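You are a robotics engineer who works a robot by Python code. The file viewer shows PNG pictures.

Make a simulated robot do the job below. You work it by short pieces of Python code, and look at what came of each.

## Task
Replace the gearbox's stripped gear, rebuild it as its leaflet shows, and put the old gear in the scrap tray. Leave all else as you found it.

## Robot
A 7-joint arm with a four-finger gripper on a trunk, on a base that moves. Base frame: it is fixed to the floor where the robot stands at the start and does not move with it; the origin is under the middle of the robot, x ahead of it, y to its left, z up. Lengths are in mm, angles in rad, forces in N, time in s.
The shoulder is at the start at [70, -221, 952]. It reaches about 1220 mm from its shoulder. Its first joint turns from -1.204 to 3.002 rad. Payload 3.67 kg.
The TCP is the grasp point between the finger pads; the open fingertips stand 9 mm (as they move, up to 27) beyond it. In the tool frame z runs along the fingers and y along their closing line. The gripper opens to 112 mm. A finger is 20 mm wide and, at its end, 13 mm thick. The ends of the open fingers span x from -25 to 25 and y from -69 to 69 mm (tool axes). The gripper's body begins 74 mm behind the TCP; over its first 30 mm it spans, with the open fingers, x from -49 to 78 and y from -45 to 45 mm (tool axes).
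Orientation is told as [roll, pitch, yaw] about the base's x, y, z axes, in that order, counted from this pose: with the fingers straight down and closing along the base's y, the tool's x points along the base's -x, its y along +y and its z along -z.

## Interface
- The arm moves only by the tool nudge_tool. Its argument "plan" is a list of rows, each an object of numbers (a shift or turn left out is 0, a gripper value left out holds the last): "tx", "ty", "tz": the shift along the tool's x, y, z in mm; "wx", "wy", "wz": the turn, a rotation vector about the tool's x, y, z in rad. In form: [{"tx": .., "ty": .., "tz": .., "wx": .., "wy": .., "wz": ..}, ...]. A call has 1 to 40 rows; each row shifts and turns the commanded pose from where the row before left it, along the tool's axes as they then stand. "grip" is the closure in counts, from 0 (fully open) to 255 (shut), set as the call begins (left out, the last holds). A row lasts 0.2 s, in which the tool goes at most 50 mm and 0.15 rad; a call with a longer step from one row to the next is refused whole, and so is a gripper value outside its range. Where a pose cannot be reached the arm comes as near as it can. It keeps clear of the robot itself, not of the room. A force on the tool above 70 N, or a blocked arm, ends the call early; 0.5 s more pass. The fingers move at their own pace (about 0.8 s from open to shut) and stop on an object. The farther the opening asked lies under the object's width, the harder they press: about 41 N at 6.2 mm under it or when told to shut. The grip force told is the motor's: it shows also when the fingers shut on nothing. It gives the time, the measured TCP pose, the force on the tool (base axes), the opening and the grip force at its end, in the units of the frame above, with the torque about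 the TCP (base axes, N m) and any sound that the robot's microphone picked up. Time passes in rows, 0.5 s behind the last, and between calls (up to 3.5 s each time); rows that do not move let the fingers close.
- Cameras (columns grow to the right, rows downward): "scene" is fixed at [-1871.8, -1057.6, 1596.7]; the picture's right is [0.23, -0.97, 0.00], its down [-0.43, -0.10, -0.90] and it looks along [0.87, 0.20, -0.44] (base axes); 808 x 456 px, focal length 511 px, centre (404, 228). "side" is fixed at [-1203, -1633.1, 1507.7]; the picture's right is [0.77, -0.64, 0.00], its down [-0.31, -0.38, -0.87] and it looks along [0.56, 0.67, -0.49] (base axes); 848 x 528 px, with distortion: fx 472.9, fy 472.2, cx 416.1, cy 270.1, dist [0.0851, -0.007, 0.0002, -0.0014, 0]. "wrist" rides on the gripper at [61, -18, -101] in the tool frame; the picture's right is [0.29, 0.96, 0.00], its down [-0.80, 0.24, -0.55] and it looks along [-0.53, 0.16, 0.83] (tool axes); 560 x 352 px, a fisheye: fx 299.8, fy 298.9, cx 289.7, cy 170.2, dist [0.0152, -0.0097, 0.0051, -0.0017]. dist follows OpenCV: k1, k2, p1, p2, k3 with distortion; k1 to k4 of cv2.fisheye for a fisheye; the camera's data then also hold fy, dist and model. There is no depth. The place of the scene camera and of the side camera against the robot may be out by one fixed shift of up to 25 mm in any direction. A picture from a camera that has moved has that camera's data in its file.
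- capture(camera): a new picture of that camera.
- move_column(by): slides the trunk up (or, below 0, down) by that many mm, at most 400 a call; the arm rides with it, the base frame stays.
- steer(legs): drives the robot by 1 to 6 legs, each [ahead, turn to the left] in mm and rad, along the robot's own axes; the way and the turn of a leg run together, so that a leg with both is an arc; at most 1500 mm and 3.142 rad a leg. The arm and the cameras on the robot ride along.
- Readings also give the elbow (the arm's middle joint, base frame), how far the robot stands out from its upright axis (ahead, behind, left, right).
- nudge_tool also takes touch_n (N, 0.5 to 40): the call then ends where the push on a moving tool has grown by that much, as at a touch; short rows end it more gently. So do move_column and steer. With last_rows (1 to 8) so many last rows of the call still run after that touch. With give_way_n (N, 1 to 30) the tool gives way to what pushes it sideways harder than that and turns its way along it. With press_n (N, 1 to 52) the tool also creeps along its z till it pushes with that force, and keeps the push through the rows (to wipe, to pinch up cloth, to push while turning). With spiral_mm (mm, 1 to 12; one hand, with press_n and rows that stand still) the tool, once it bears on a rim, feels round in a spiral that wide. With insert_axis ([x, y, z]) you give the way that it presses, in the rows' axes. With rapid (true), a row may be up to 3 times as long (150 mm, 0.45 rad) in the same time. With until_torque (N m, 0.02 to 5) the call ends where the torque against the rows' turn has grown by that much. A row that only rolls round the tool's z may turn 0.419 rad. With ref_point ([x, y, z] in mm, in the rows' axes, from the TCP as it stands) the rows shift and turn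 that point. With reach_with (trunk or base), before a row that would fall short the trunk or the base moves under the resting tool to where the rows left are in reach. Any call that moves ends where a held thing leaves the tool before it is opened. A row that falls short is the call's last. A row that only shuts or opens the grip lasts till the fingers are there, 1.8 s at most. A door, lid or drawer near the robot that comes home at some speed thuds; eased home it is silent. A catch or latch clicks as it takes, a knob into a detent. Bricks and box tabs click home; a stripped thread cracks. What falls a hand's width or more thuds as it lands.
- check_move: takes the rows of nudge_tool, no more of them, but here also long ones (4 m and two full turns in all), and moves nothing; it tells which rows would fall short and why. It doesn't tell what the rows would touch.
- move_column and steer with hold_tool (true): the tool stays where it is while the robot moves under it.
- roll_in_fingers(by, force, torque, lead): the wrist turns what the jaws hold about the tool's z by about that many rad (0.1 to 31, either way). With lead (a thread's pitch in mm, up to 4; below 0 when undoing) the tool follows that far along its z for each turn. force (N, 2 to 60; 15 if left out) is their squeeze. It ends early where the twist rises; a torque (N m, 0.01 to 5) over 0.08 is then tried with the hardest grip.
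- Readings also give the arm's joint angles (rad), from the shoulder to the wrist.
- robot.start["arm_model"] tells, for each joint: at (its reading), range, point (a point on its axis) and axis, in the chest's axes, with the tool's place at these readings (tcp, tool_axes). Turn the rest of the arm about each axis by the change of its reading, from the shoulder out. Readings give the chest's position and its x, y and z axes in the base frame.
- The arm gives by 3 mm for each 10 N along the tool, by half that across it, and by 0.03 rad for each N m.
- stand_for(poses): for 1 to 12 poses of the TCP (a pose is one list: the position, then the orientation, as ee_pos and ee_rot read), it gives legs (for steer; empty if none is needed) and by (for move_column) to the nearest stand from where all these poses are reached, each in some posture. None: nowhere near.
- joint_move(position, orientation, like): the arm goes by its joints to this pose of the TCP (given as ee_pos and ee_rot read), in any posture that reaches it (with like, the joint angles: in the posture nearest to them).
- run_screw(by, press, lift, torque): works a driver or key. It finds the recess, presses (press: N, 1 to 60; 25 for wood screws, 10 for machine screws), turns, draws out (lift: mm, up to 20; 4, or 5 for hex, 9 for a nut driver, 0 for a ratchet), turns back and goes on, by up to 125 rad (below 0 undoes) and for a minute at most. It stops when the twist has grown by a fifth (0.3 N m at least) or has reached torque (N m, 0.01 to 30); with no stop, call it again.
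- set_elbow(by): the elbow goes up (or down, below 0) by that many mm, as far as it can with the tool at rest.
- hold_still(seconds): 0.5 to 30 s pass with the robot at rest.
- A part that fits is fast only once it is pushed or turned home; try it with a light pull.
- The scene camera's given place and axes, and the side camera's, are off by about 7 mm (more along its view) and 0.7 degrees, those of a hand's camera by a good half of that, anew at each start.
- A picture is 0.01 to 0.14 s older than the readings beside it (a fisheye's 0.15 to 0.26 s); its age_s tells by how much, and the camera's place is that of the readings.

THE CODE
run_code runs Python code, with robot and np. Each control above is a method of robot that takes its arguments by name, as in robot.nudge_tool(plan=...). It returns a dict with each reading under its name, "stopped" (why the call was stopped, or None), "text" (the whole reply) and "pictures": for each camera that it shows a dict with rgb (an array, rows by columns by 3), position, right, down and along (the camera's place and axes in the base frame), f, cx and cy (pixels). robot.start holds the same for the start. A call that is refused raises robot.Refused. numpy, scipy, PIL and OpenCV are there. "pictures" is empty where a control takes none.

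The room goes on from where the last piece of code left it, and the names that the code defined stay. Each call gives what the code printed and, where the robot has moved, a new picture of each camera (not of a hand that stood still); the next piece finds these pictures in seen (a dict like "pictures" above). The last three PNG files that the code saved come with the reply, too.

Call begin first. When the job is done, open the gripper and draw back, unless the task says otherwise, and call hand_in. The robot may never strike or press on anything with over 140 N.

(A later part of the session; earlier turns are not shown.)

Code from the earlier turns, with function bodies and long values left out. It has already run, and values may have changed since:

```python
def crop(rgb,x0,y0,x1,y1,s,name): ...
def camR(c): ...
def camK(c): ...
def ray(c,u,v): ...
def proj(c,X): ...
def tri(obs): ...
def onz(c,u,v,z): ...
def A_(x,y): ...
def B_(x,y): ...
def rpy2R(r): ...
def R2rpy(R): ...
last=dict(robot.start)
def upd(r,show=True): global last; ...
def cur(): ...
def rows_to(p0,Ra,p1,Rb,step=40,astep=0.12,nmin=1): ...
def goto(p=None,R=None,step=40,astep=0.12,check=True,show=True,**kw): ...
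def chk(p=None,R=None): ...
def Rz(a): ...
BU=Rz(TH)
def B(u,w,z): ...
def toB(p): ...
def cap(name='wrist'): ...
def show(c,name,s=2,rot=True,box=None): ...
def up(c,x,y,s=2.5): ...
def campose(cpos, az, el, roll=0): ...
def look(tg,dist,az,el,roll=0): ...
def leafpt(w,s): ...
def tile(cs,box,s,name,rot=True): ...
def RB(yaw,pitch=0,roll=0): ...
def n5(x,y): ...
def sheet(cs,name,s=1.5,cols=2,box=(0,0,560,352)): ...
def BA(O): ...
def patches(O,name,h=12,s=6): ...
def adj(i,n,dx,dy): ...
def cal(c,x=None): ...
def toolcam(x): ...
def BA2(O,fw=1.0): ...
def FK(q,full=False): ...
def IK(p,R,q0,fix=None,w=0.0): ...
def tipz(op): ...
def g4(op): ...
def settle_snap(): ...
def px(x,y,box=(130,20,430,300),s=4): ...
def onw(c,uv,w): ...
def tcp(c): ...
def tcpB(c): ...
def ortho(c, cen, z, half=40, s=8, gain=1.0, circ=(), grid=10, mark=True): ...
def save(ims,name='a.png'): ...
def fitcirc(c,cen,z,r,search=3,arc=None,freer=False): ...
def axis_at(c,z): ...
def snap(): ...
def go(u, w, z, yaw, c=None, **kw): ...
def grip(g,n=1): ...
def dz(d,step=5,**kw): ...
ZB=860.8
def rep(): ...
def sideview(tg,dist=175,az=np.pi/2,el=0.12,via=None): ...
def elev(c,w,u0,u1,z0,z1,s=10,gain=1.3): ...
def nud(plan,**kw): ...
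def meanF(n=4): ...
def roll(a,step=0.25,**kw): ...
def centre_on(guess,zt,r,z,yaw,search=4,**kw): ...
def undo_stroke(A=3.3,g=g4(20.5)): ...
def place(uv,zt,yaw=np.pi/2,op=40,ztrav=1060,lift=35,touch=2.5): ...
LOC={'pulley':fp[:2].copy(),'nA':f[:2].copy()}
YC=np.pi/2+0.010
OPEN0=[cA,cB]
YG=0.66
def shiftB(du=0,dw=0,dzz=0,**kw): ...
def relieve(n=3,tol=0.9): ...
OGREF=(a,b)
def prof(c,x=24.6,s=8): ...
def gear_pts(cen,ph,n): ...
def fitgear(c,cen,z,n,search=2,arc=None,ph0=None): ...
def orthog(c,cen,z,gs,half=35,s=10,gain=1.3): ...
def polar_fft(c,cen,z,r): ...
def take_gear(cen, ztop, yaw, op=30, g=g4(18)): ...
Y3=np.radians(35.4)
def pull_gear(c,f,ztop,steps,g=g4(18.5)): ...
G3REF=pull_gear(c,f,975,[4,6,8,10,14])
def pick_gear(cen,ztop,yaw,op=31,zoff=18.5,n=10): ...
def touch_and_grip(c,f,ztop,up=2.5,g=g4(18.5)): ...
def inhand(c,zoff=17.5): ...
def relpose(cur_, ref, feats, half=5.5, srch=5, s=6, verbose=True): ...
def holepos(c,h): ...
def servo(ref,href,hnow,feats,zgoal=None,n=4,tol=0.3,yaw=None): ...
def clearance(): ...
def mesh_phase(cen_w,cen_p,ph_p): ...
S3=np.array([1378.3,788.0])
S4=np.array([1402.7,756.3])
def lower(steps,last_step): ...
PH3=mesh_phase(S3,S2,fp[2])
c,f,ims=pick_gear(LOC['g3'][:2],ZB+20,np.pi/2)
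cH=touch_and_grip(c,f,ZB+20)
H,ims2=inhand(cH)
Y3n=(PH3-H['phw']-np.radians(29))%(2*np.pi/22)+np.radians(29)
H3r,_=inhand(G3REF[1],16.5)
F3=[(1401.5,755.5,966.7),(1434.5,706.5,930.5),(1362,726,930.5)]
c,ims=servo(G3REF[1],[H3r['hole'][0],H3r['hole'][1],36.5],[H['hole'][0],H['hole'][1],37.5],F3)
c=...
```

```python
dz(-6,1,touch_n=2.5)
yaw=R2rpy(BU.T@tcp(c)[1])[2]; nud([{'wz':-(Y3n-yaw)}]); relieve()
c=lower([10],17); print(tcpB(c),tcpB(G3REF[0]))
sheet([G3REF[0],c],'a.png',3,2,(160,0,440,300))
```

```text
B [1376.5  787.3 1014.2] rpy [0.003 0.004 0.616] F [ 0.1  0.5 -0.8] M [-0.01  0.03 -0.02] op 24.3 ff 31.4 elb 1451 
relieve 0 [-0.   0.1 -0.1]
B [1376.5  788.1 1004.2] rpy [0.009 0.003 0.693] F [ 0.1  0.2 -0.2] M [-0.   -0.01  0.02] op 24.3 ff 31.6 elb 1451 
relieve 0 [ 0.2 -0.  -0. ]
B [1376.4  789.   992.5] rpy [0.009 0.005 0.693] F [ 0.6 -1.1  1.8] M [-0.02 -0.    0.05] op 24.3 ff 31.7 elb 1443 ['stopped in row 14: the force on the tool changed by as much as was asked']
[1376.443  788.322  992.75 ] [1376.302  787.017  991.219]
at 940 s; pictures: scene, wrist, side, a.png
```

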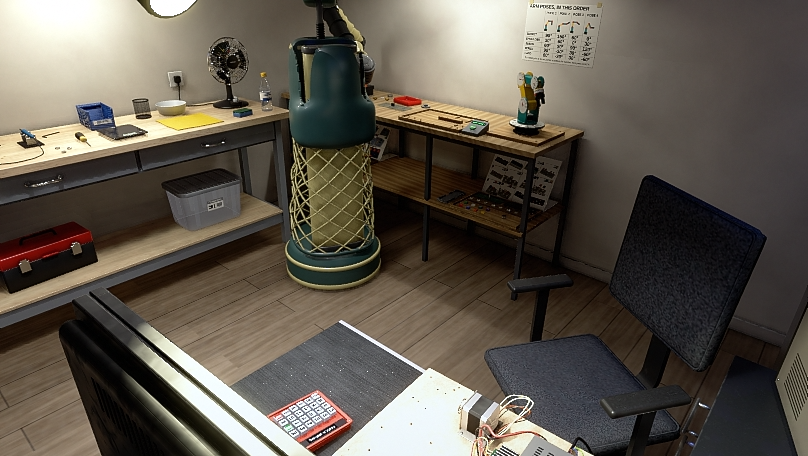

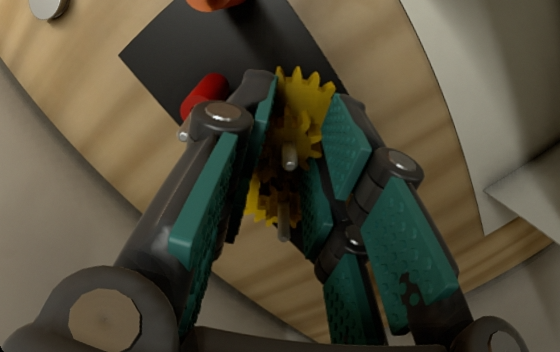

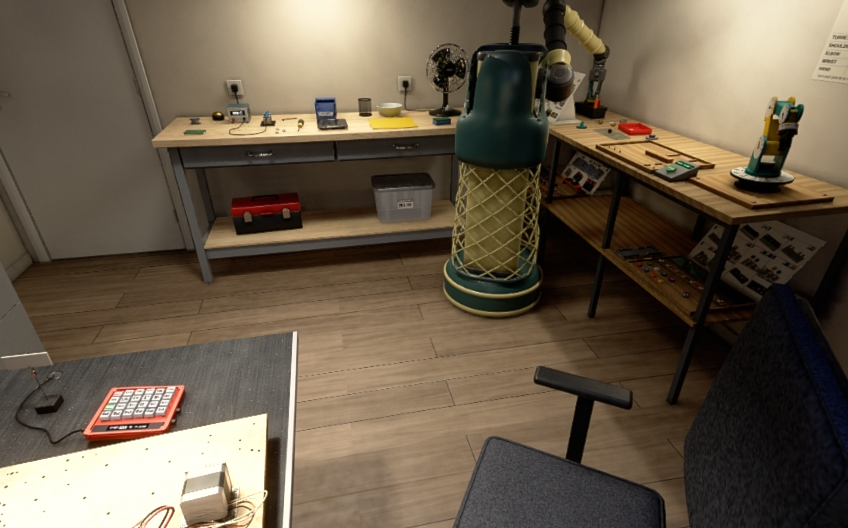

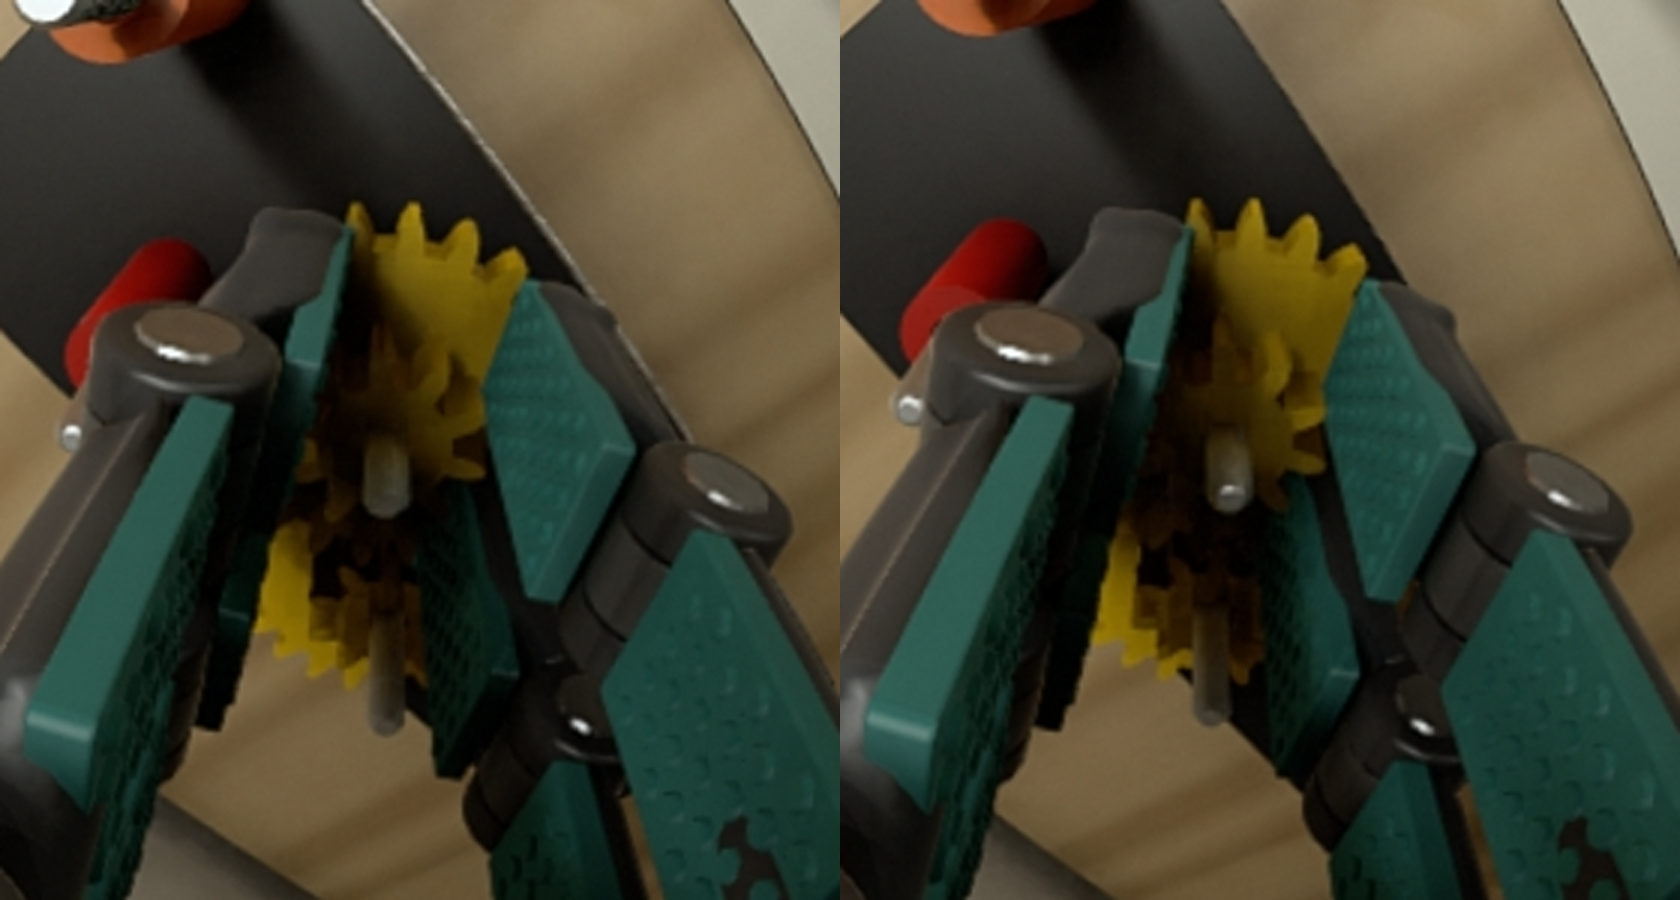

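```python
nud([{}]*2,grip=g4(28.5)); dz(15,2,touch_n=3); dz(32,8,touch_n=4)
go(1385,790,1045,np.pi/2,grip=0,show=False); go(1385,785,1032,np.pi/2,show=False); c=snap(); cM4=c
fp=fitgear(c,S3,975,10); fw=fitgear(c,S3,963,22); print(fp[:2],np.degrees(fp[2]),fw[:2],np.degrees(fw[2])); N3PH=(fp.copy(),fw.copy())
PH4=mesh_phase(S4,S3,fp[2]); print(np.degrees(PH4))
i0=orthog(c,S3+[8,0],975,[(fp,10)],45,9,1.2)
go(*S4,1040,YG,show=False); cR4=snap(); print(tcpB(cR4))
f4=fitcirc(cR4,S4,966.7,8,search=3); print(f4)
save([i0,ortho(cR4,S4,966.7,20,10,1.2,[(*f4,8)]),ortho(cR4,S4,989.5,20,10,1.2,[(*f4,2)])])
```

```text
B [1377.3  787.4 1008.2] rpy [0.009 0.005 0.693] F [-0.8  0.4 -0.5] M [ 0.01 -0.    0.01] op 27.9 ff 0.0 elb 1451 
B [1376.6  787.1 1041. ] rpy [0.009 0.003 0.693] F [-0.3  0.4 -0.5] M [0.01 0.02 0.02] op 27.9 ff 0.1 elb 1465 
[1377.209  788.775] 21.887859539695214 [1377.142  788.945] 15.2349180985491
3.812511251141429
[1403.519  756.303 1038.15 ]
[1402.947  755.276]
at 951 s; pictures: scene, wrist, side, a.png
```

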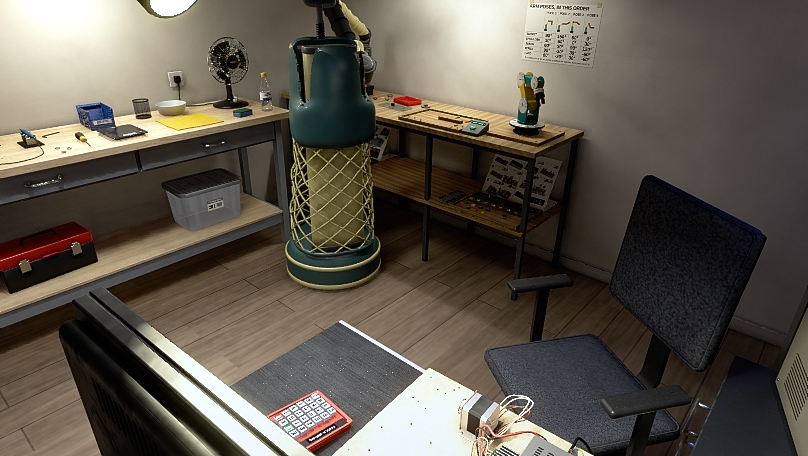

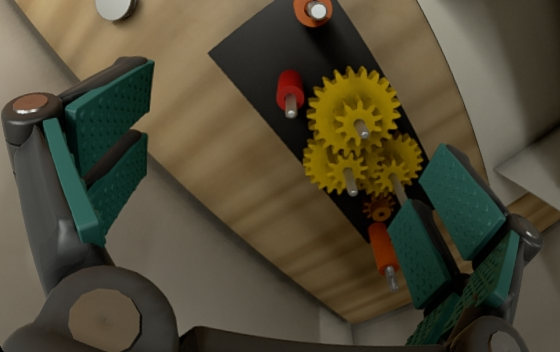

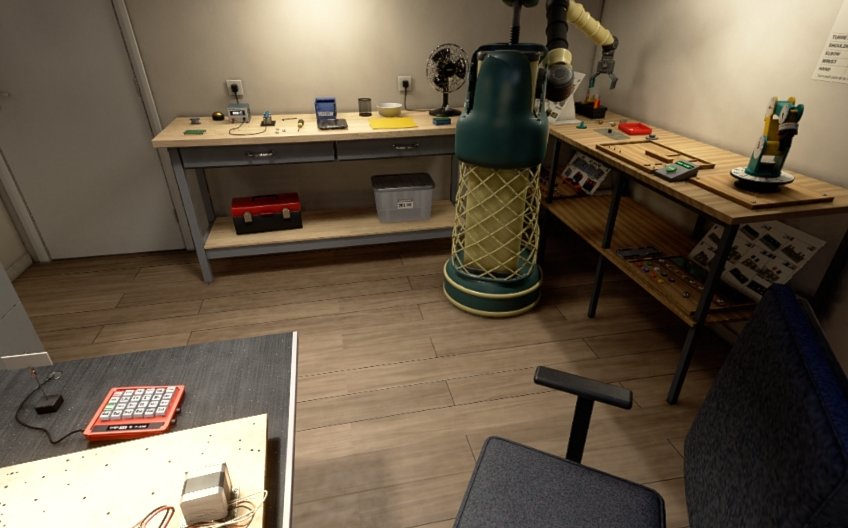

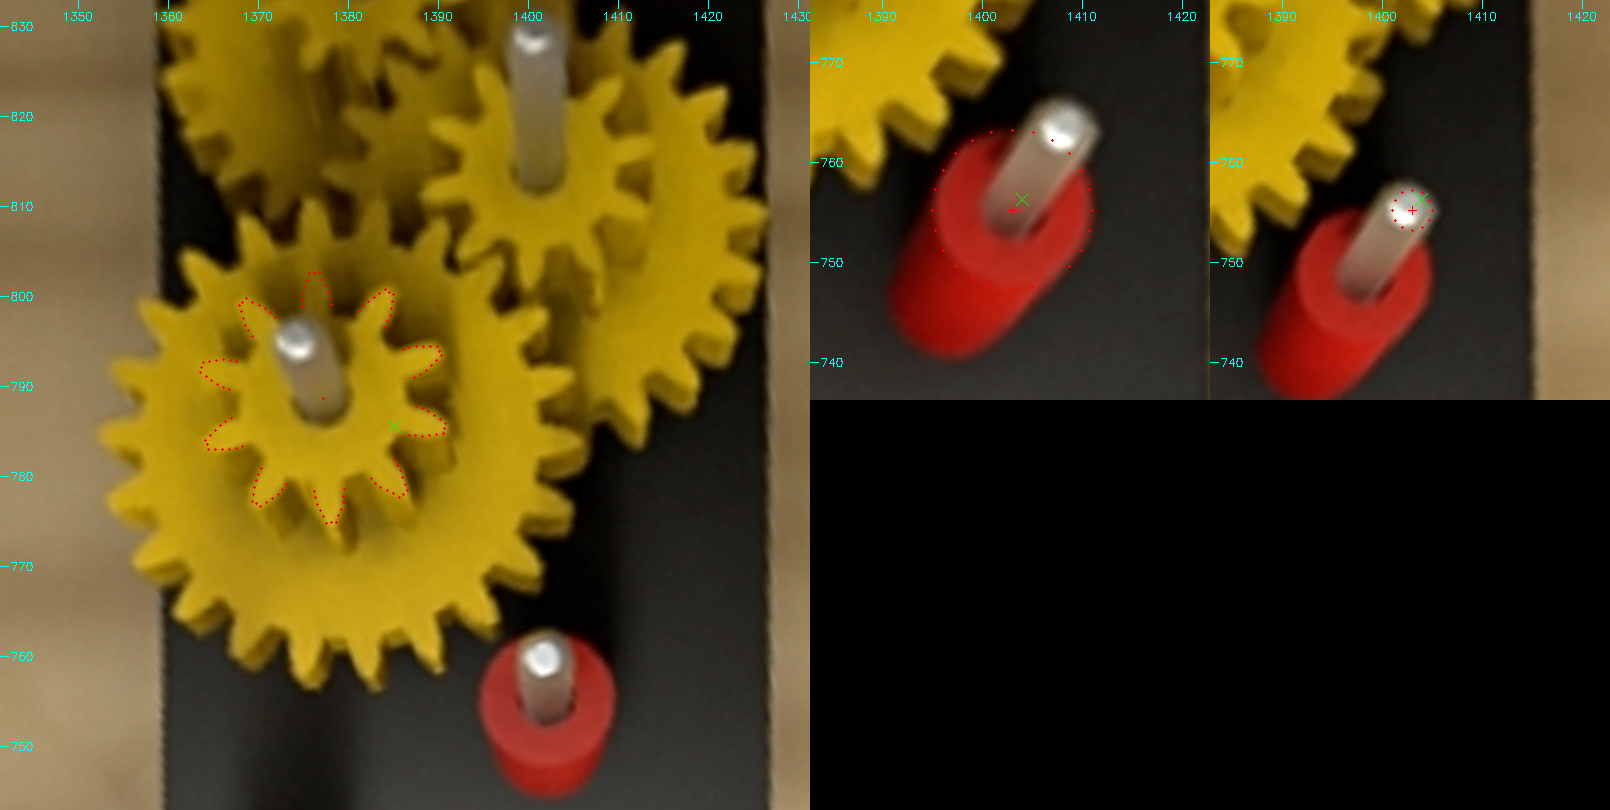

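```python
S4r=np.array([1402.7,755.4])
go(1395,740,1075,1.2,show=False); go(1340,540,1050,np.pi/2,show=False); print(clearance())
go(1250,530,1000,np.pi/2,step=25,show=False); print(clearance())
go(*LOC['og'],945,np.pi/2,step=15,show=False); print(clearance(),last['joint angles'])
c=snap(); fw=fitgear(c,LOC['og'],ZB+8,22,search=2.8); fh=fitcirc(c,fw[:2],ZB+32.3,3.2,search=1.5); print(fw[:2],np.degrees(fw[2]),fh,tcpB(c)); OGW=fw.copy()
i0=orthog(c,LOC['og'],ZB+8,[(fw,22)],35,8,1.2)
go(fw[0],fw[1],903.3,np.pi/2,c,step=3,touch_n=3,grip=g4(28))
c=snap(); fh=fitcirc(c,fw[:2],ZB+32.3,3.2,search=2.5); print(fh,axis_at(c,893),tcpB(c))
save([i0,ortho(c,fw[:2],ZB+32.3,25,10,1.4,[(*fh,3.2)])])
```

```text
166
128
102 [2.632, -0.056, -0.419, 2.307, 0.586, -0.45, -1.353]
[1201.495  549.943] 7.210554781657437 [1201.607  549.888] [1201.714  551.091  946.268]
B [1201.1  550.5  902.2] rpy [-0.004 -0.003  1.575] F [-0.1 -0.7  0.7] M [0.02 0.01 0.01] op 27.9 ff 0.1 elb 1571 
[1201.377  549.191] [1201.145  549.912  893.   ] [1201.111  549.882  902.188]
at 964 s; pictures: scene, wrist, side, a.png
```

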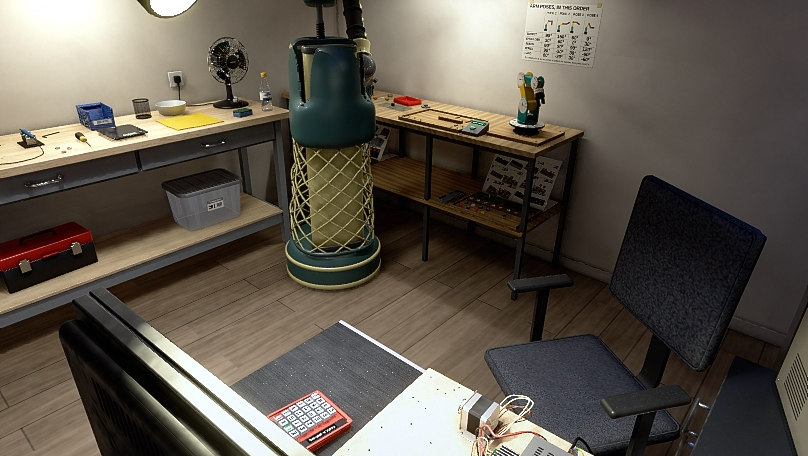

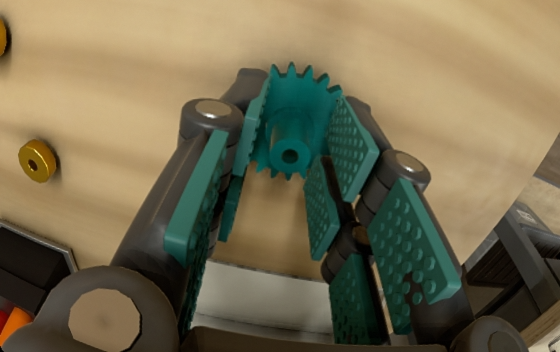

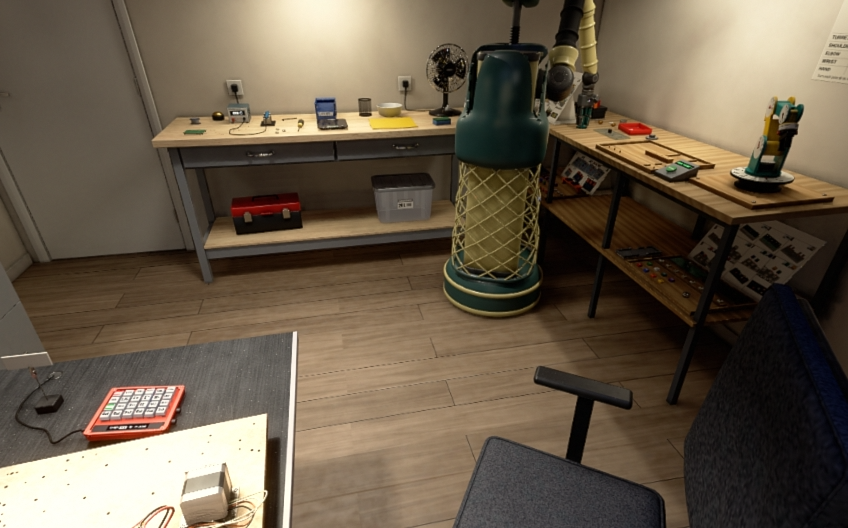

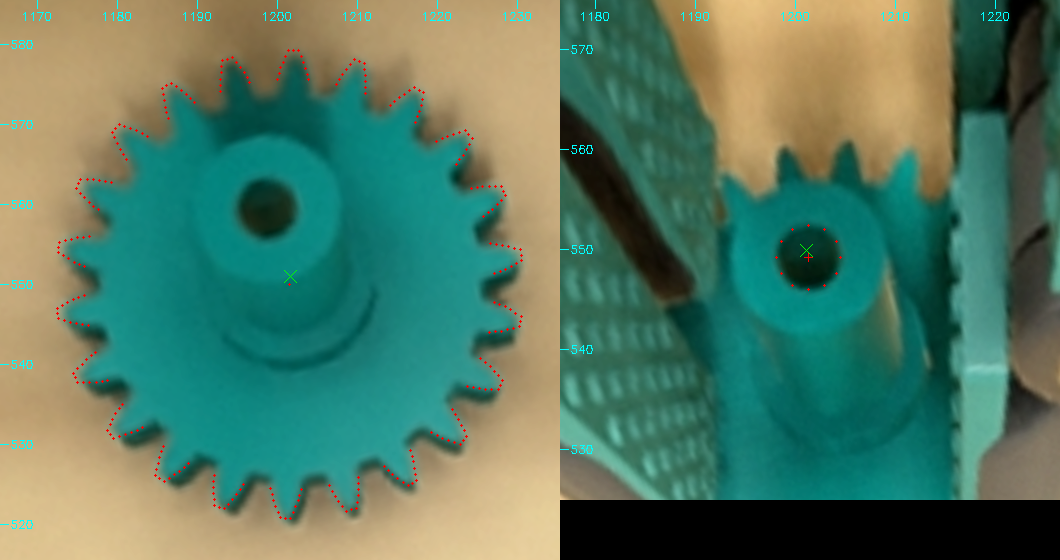

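```python
shiftB(0,-0.4,0.5); grip(g4(7),3); dz(4,2); dz(36,9); cH=snap()
def inhand_og(c,zo=41.8):
    p,R=tcp(c); yaw=R2rpy(BU.T@R)[2]; xd=np.degrees(yaw)+180; zt=p[2]-zo+8; ax=axis_at(c,zt)
    fw=fitgear(c,ax[:2],zt,22,search=1.4,arc=[(xd-35,xd+12),(xd+35,xd+75)])
    zh=p[2]-zo+32.3; fh=fitcirc(c,axis_at(c,zh)[:2],zh,3.2,search=1.5)
    loc=lambda q,z: (R.T@(B(q[0],q[1],z)-p))
    print('hole',loc(fh,zh).round(2),'wheel',loc(fw,zt).round(2),np.degrees(fw[2]-yaw)%(360/22))
    return dict(hole=loc(fh,zh),wh=loc(fw,zt),phw=fw[2]-yaw),[orthog(c,ax,zt,[(fw,22)],38,8,1.3),ortho(c,ax,zh,20,10,1.8,[(*fh,3.2)])]
H,ims=inhand_og(cH); Hr,ims2=inhand_og(OGREF[1],42.1); save(ims+ims2)
```

```text
B [1200.7  550.9  902.6] rpy [-0.002 -0.003  1.575] F [ 0.7 -0.6  1.5] M [0.   0.01 0.03] op 10.5 ff 22.0 elb 1567 ['mean force: [-0.08, -0.1, 0.76]']
B [1201.6  549.9  905.5] rpy [-0.002 -0.003  1.575] F [-0.1 -0.  -0.8] M [-0.01 -0.04 -0.03] op 10.5 ff 22.2 elb 1572 
B [1201.   549.1  944.9] rpy [-0.004 -0.003  1.575] F [ 0.6  0.2 -0.3] M [ 0.   -0.01  0.01] op 10.5 ff 21.4 elb 1588 
hole [ 0.64 -0.11  9.5 ] wheel [-0.62  0.74 33.8 ] 12.717904665552403
hole [ 1.6  -0.2   9.79] wheel [ 2.31  1.07 34.09] 7.654208213762825
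at 968 s; pictures: scene, wrist, side
```

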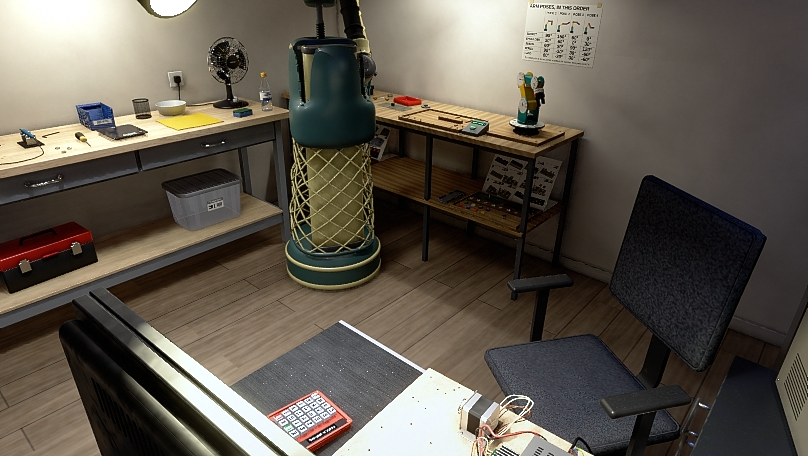

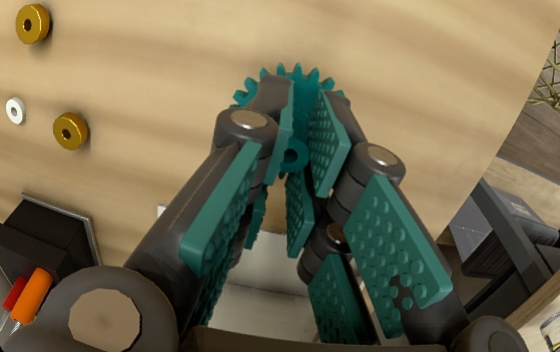

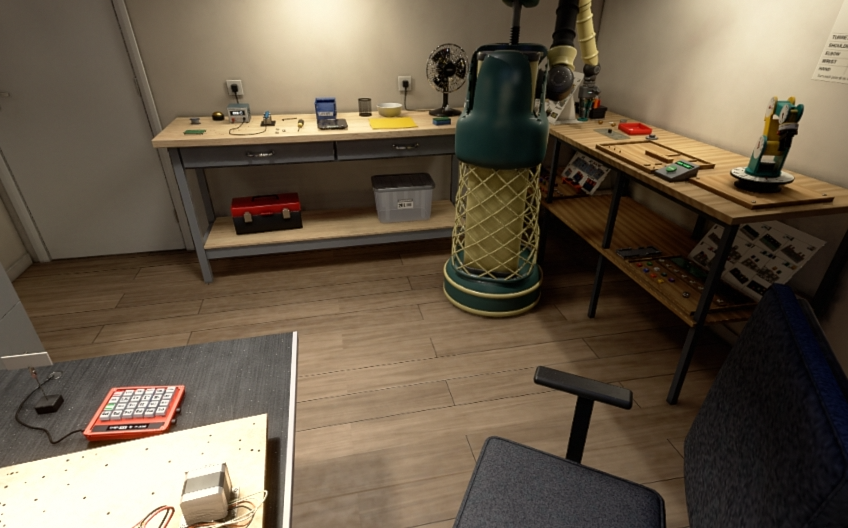

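```python
p,R=tcp(cH); yaw=R2rpy(BU.T@R)[2]; zt=p[2]-33.8; ax=axis_at(cH,zt)
g0=np.array([ax[0],ax[1],yaw+np.radians(15.2)])
save([orthog(cH,ax,zt,[(g0,22)],38,11,1.4),ims[1]])
sheet([OGREF[1],cH],'b.png',4,2,(200,40,400,220))
```

```text
at 968 s; pictures: a.png, b.png
```

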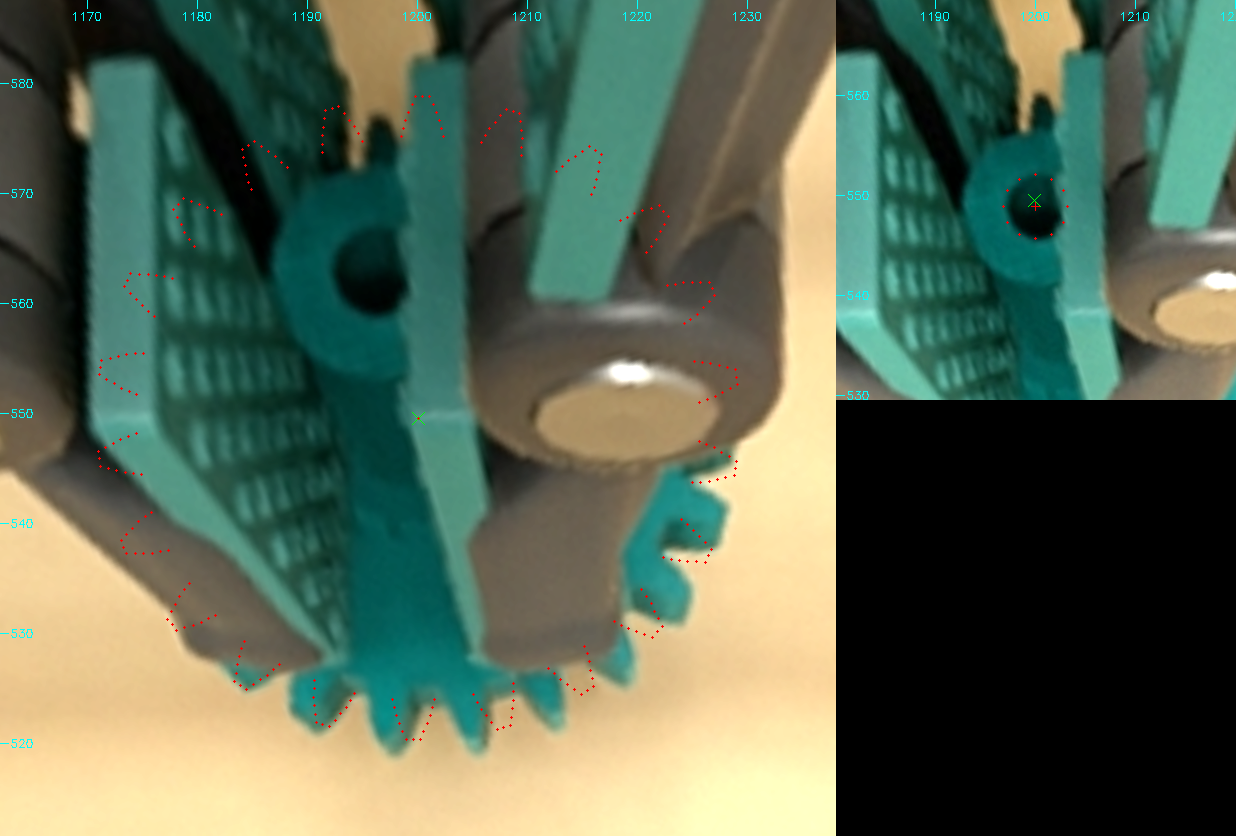

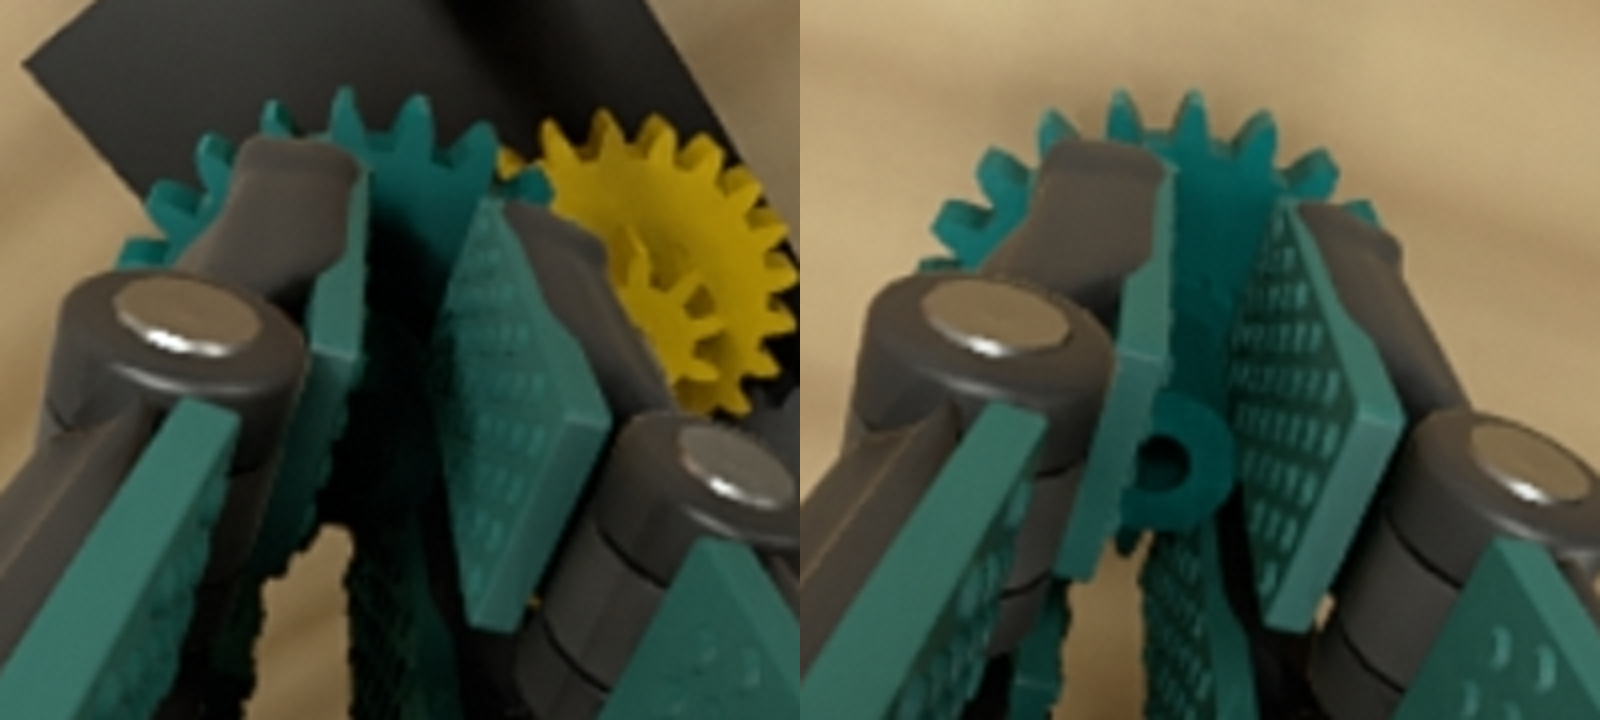

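```python
Y4n=np.radians(43.6)
def servo2(ref,target,hnow,feats,n=5,tol=0.35,gain=0.7):
    for i in range(n):
        c=snap(); d,ims=relpose(c,ref,feats,verbose=(i==0))
        e=(np.array(target)+d-holepos(c,hnow)); rpy=R2rpy(BU.T@tcp(c)[1])
        print('err',e.round(2),'d',d.round(2),'tcp',tcpB(c).round(1),'rpy',rpy.round(3))
        if np.hypot(*e[:2])<tol or i==n-1: break
        g=1 if np.hypot(*e[:2])>1.6 else gain; shiftB(e[0]*g,e[1]*g,0)
    return c,ims
go(1260,530,1010,np.pi/2,step=25,show=False); go(1390,600,1075,1.2,step=25,show=False)
go(1402,740,1070,Y4n,step=30,show=False); go(*S4,1050,Y4n,step=10,show=False); go(*S4,1040,Y4n,step=5,show=False)
F4=[(1363.5,719.5,1002),(1363.5,719.5,980.5),(1435.5,706.5,930.5)]
c,ims=servo2(cR4,[*S4r,990],[-.1,-.4,42],F4); save(ims)
sheet([OGREF[1],c],'b.png',3,2,(160,0,440,260))
```

```text
feat (1364, 720, 1002) 0.55 0.7 ncc 0.81
  feat (1364, 720, 980.5) -0.43 1.22 ncc 0.79
  feat (1436, 706, 930.5) 0.57 0.84 ncc 1.0
  d [0.19 0.86 0.87] res [-0.44  0.25  0.55 -0.27 -0.11  0.02  0.17]
err [-0.99  0.15 -6.62] d [0.19 0.86 0.87] tcp [1403.6  756.5 1039.5] rpy [-0.001  0.004  0.765]
err [-1.    0.16 -6.6 ] d [0.17 0.87 0.89] tcp [1403.6  756.5 1039.5] rpy [-0.001  0.004  0.765]
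err [-0.07  0.2  -7.67] d [-1.15  1.09  0.98] tcp [1401.5  756.6 1040.7] rpy [0.002 0.006 0.764]
at 979 s; pictures: scene, wrist, side, a.png, b.png
```

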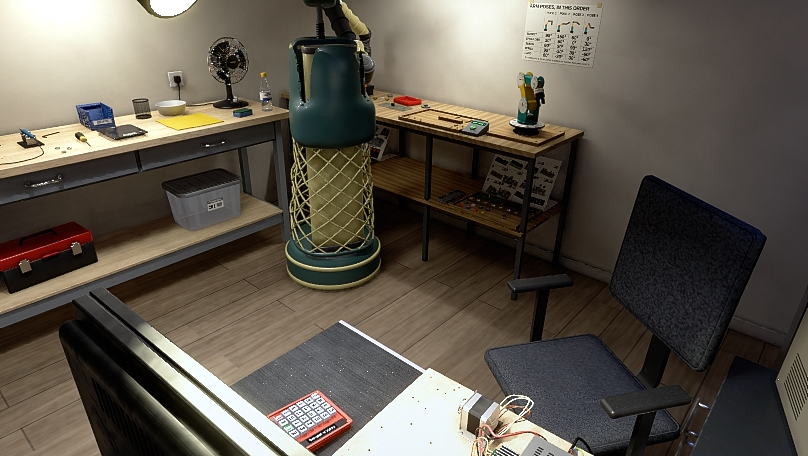

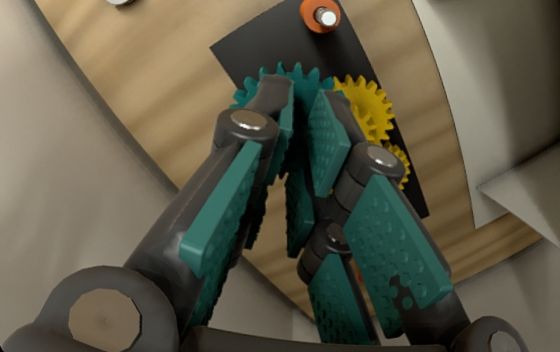

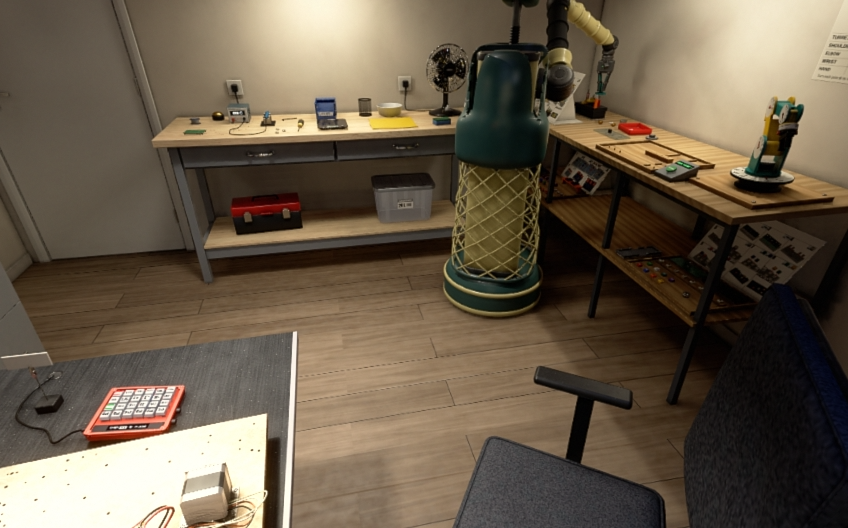

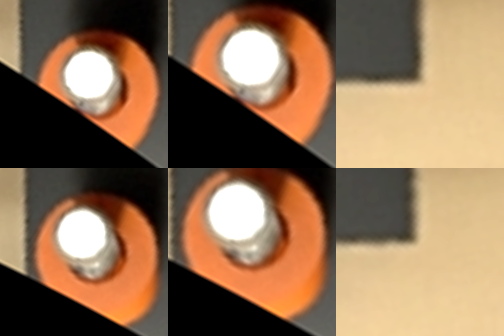

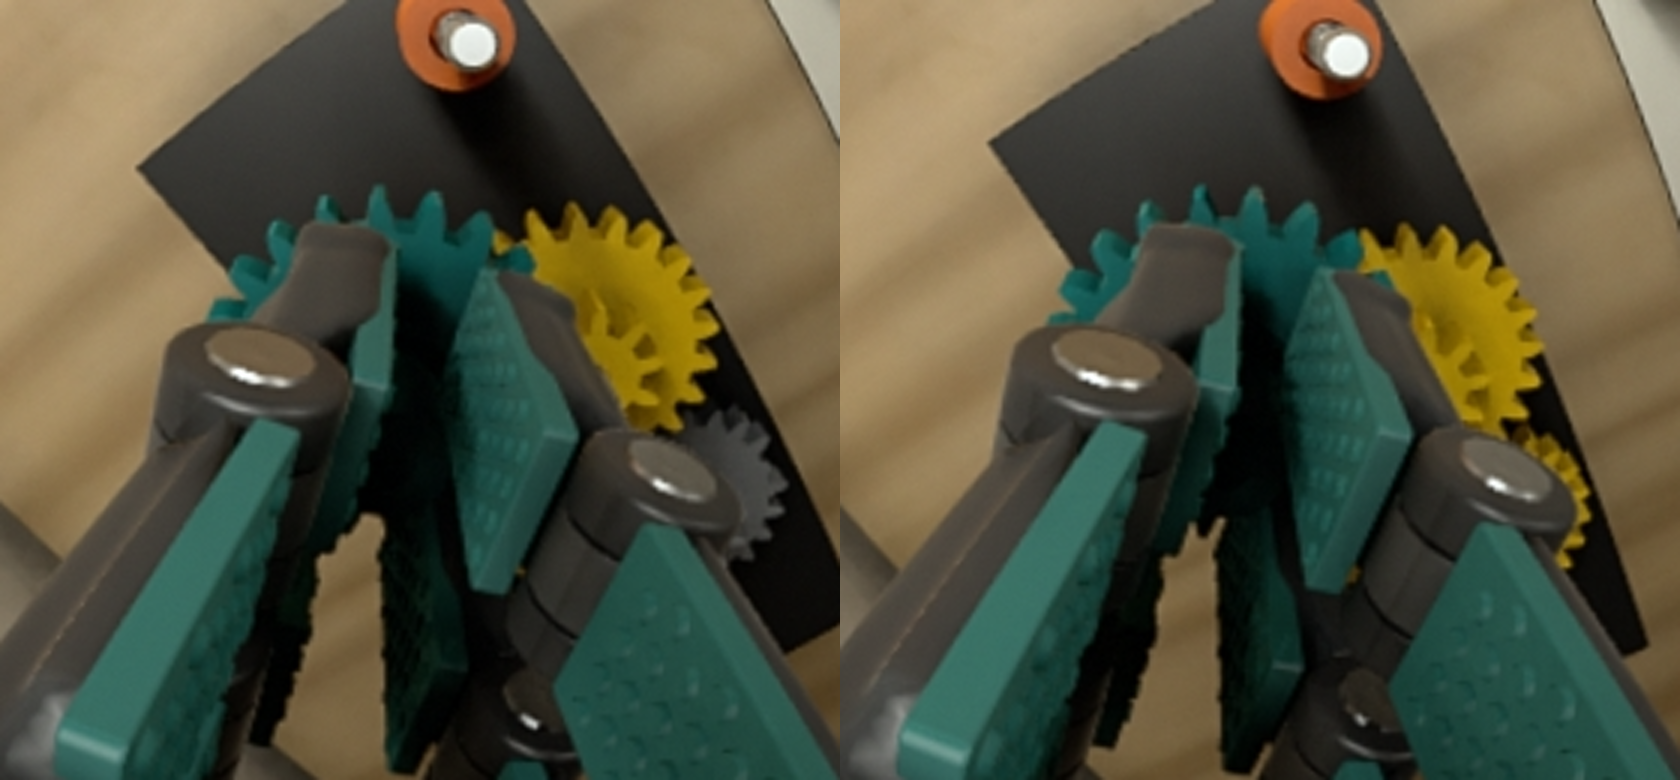

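```python
c=lower([14,7],16); print(tcpB(c),tcpB(OGREF[0]))
sheet([OGREF[0],c],'a.png',3,2,(160,0,440,300))
```

```text
B [1402.4  755.9 1029. ] rpy [0.001 0.004 0.764] F [0.1 0.4 0.7] M [-0.01  0.03 -0.01] op 10.5 ff 20.8 elb 1466 
relieve 0 [ 0.2  0.1 -0.4]
B [1402.2  755.8 1021. ] rpy [0.001 0.004 0.764] F [ 0.1 -0.3  0.1] M [ 0.04 -0.03 -0.03] op 10.5 ff 20.6 elb 1461 
relieve 0 [ 0.1  0.1 -0.3]
B [1402.7  755.7 1009. ] rpy [0.001 0.002 0.764] F [-0.1  0.5 -1. ] M [ 0.03 -0.02  0.  ] op 10.5 ff 21.0 elb 1454 ['stopped in row 13: the force on the tool changed by as much as was asked']
[1402.034  755.653 1008.866] [1402.623  756.029 1008.765]
at 989 s; pictures: scene, wrist, side, a.png
```

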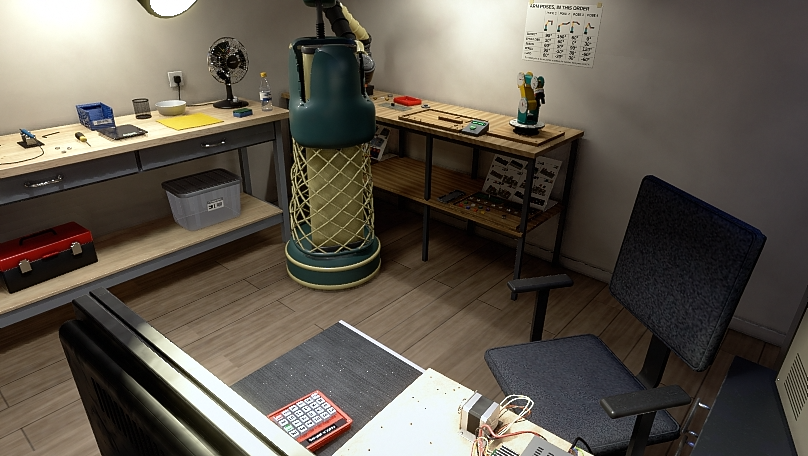

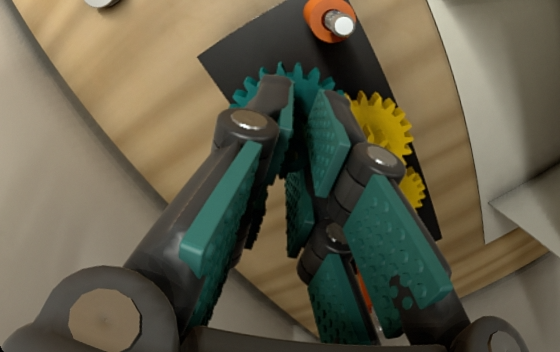

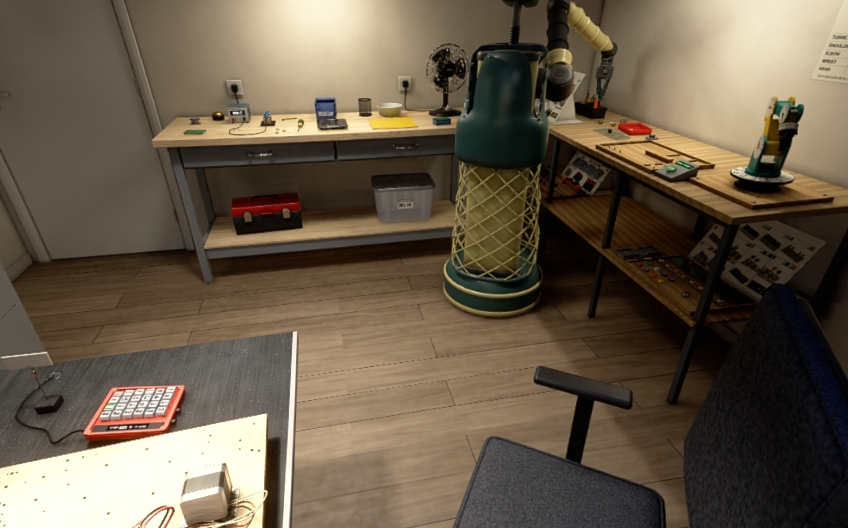

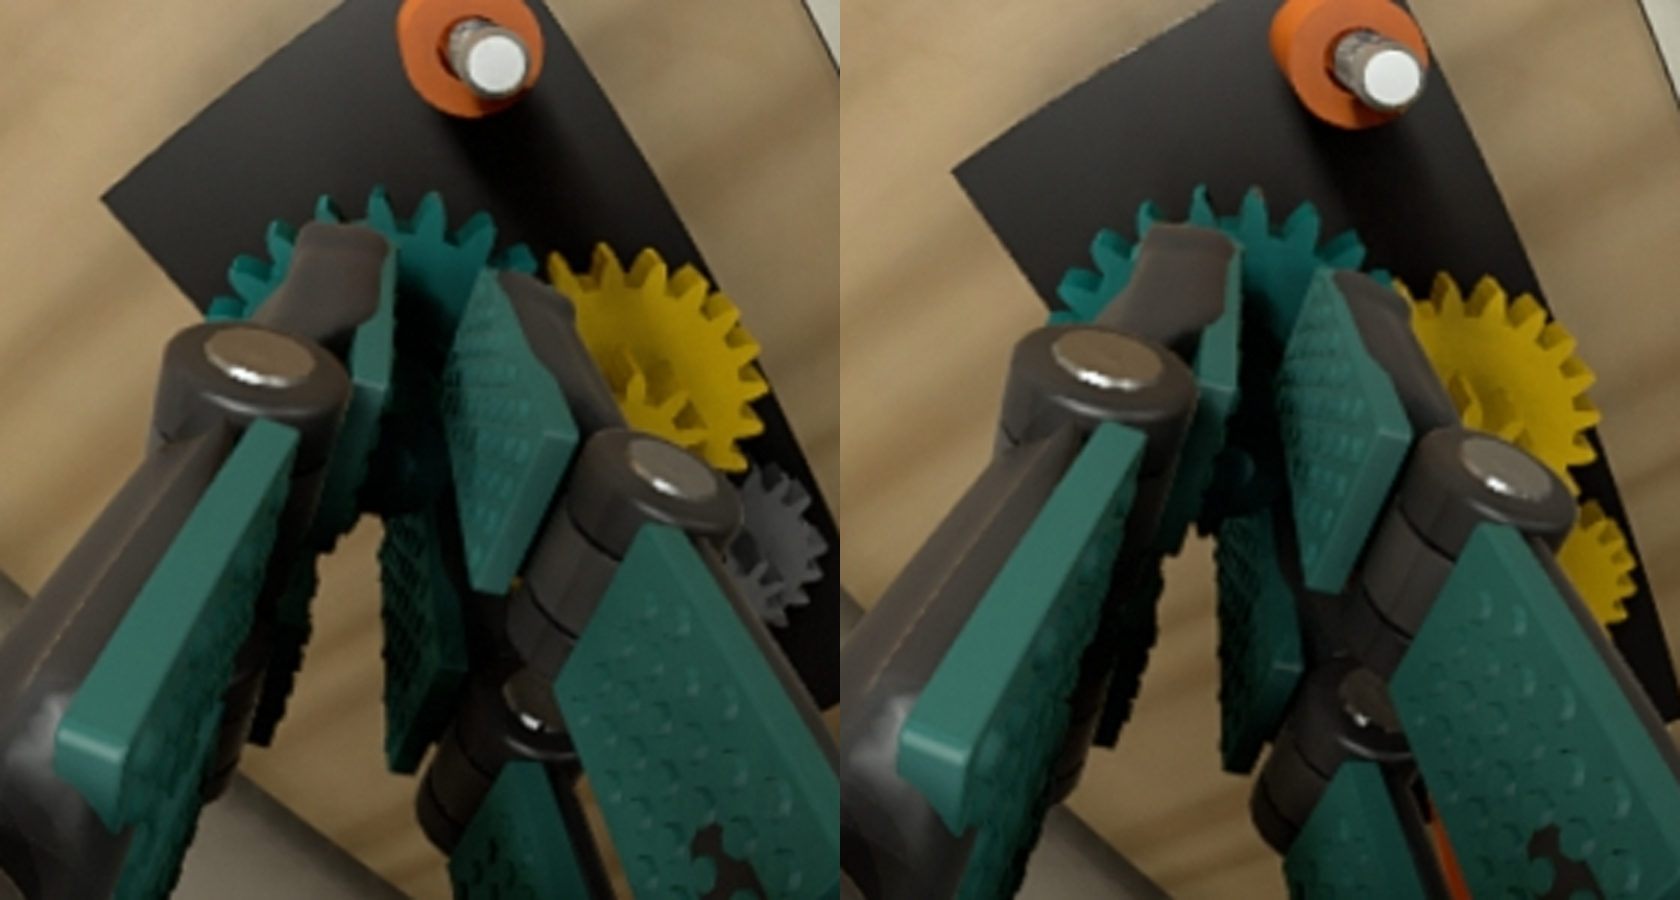

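```python
nud([{}]*2,grip=g4(26)); dz(15,2,touch_n=3); dz(25,8,touch_n=4)
go(1388,775,1055,np.pi/2,grip=0,show=False); cT1=snap()
go(1387.5,831.5,1044,YC,show=False); cT2=snap(); print(tcpB(cT2))
save([ortho(cT1,(1390,795),970,85,5,1.3,grid=20),ortho(OPEN0[0],(1390,795),970,85,5,1.3,grid=20)])
for cc in (cT1,):
    for n,cen,z in [('og',S4,974.7),('g3',S3,963)]:
        fw=fitgear(cc,cen,z,22,search=2.1); print(n,fw[:2],np.degrees(fw[2]))
```

```text
B [1402.7  755.2 1024. ] rpy [0.001 0.002 0.764] F [-0.4 -0.8  0.3] M [-0.   -0.01 -0.02] op 25.3 ff 0.1 elb 1461 
B [1402.2  754.7 1048.5] rpy [0.001 0.002 0.764] F [-0.8 -0.4 -0.2] M [0.01 0.   0.01] op 25.3 ff 0.1 elb 1471 
[1388.855  829.002 1044.925]
og [1401.293  756.414] 2.093161305259505
g3 [1377.033  789.381] 15.158882513948189
at 998 s; pictures: scene, wrist, side, a.png
```

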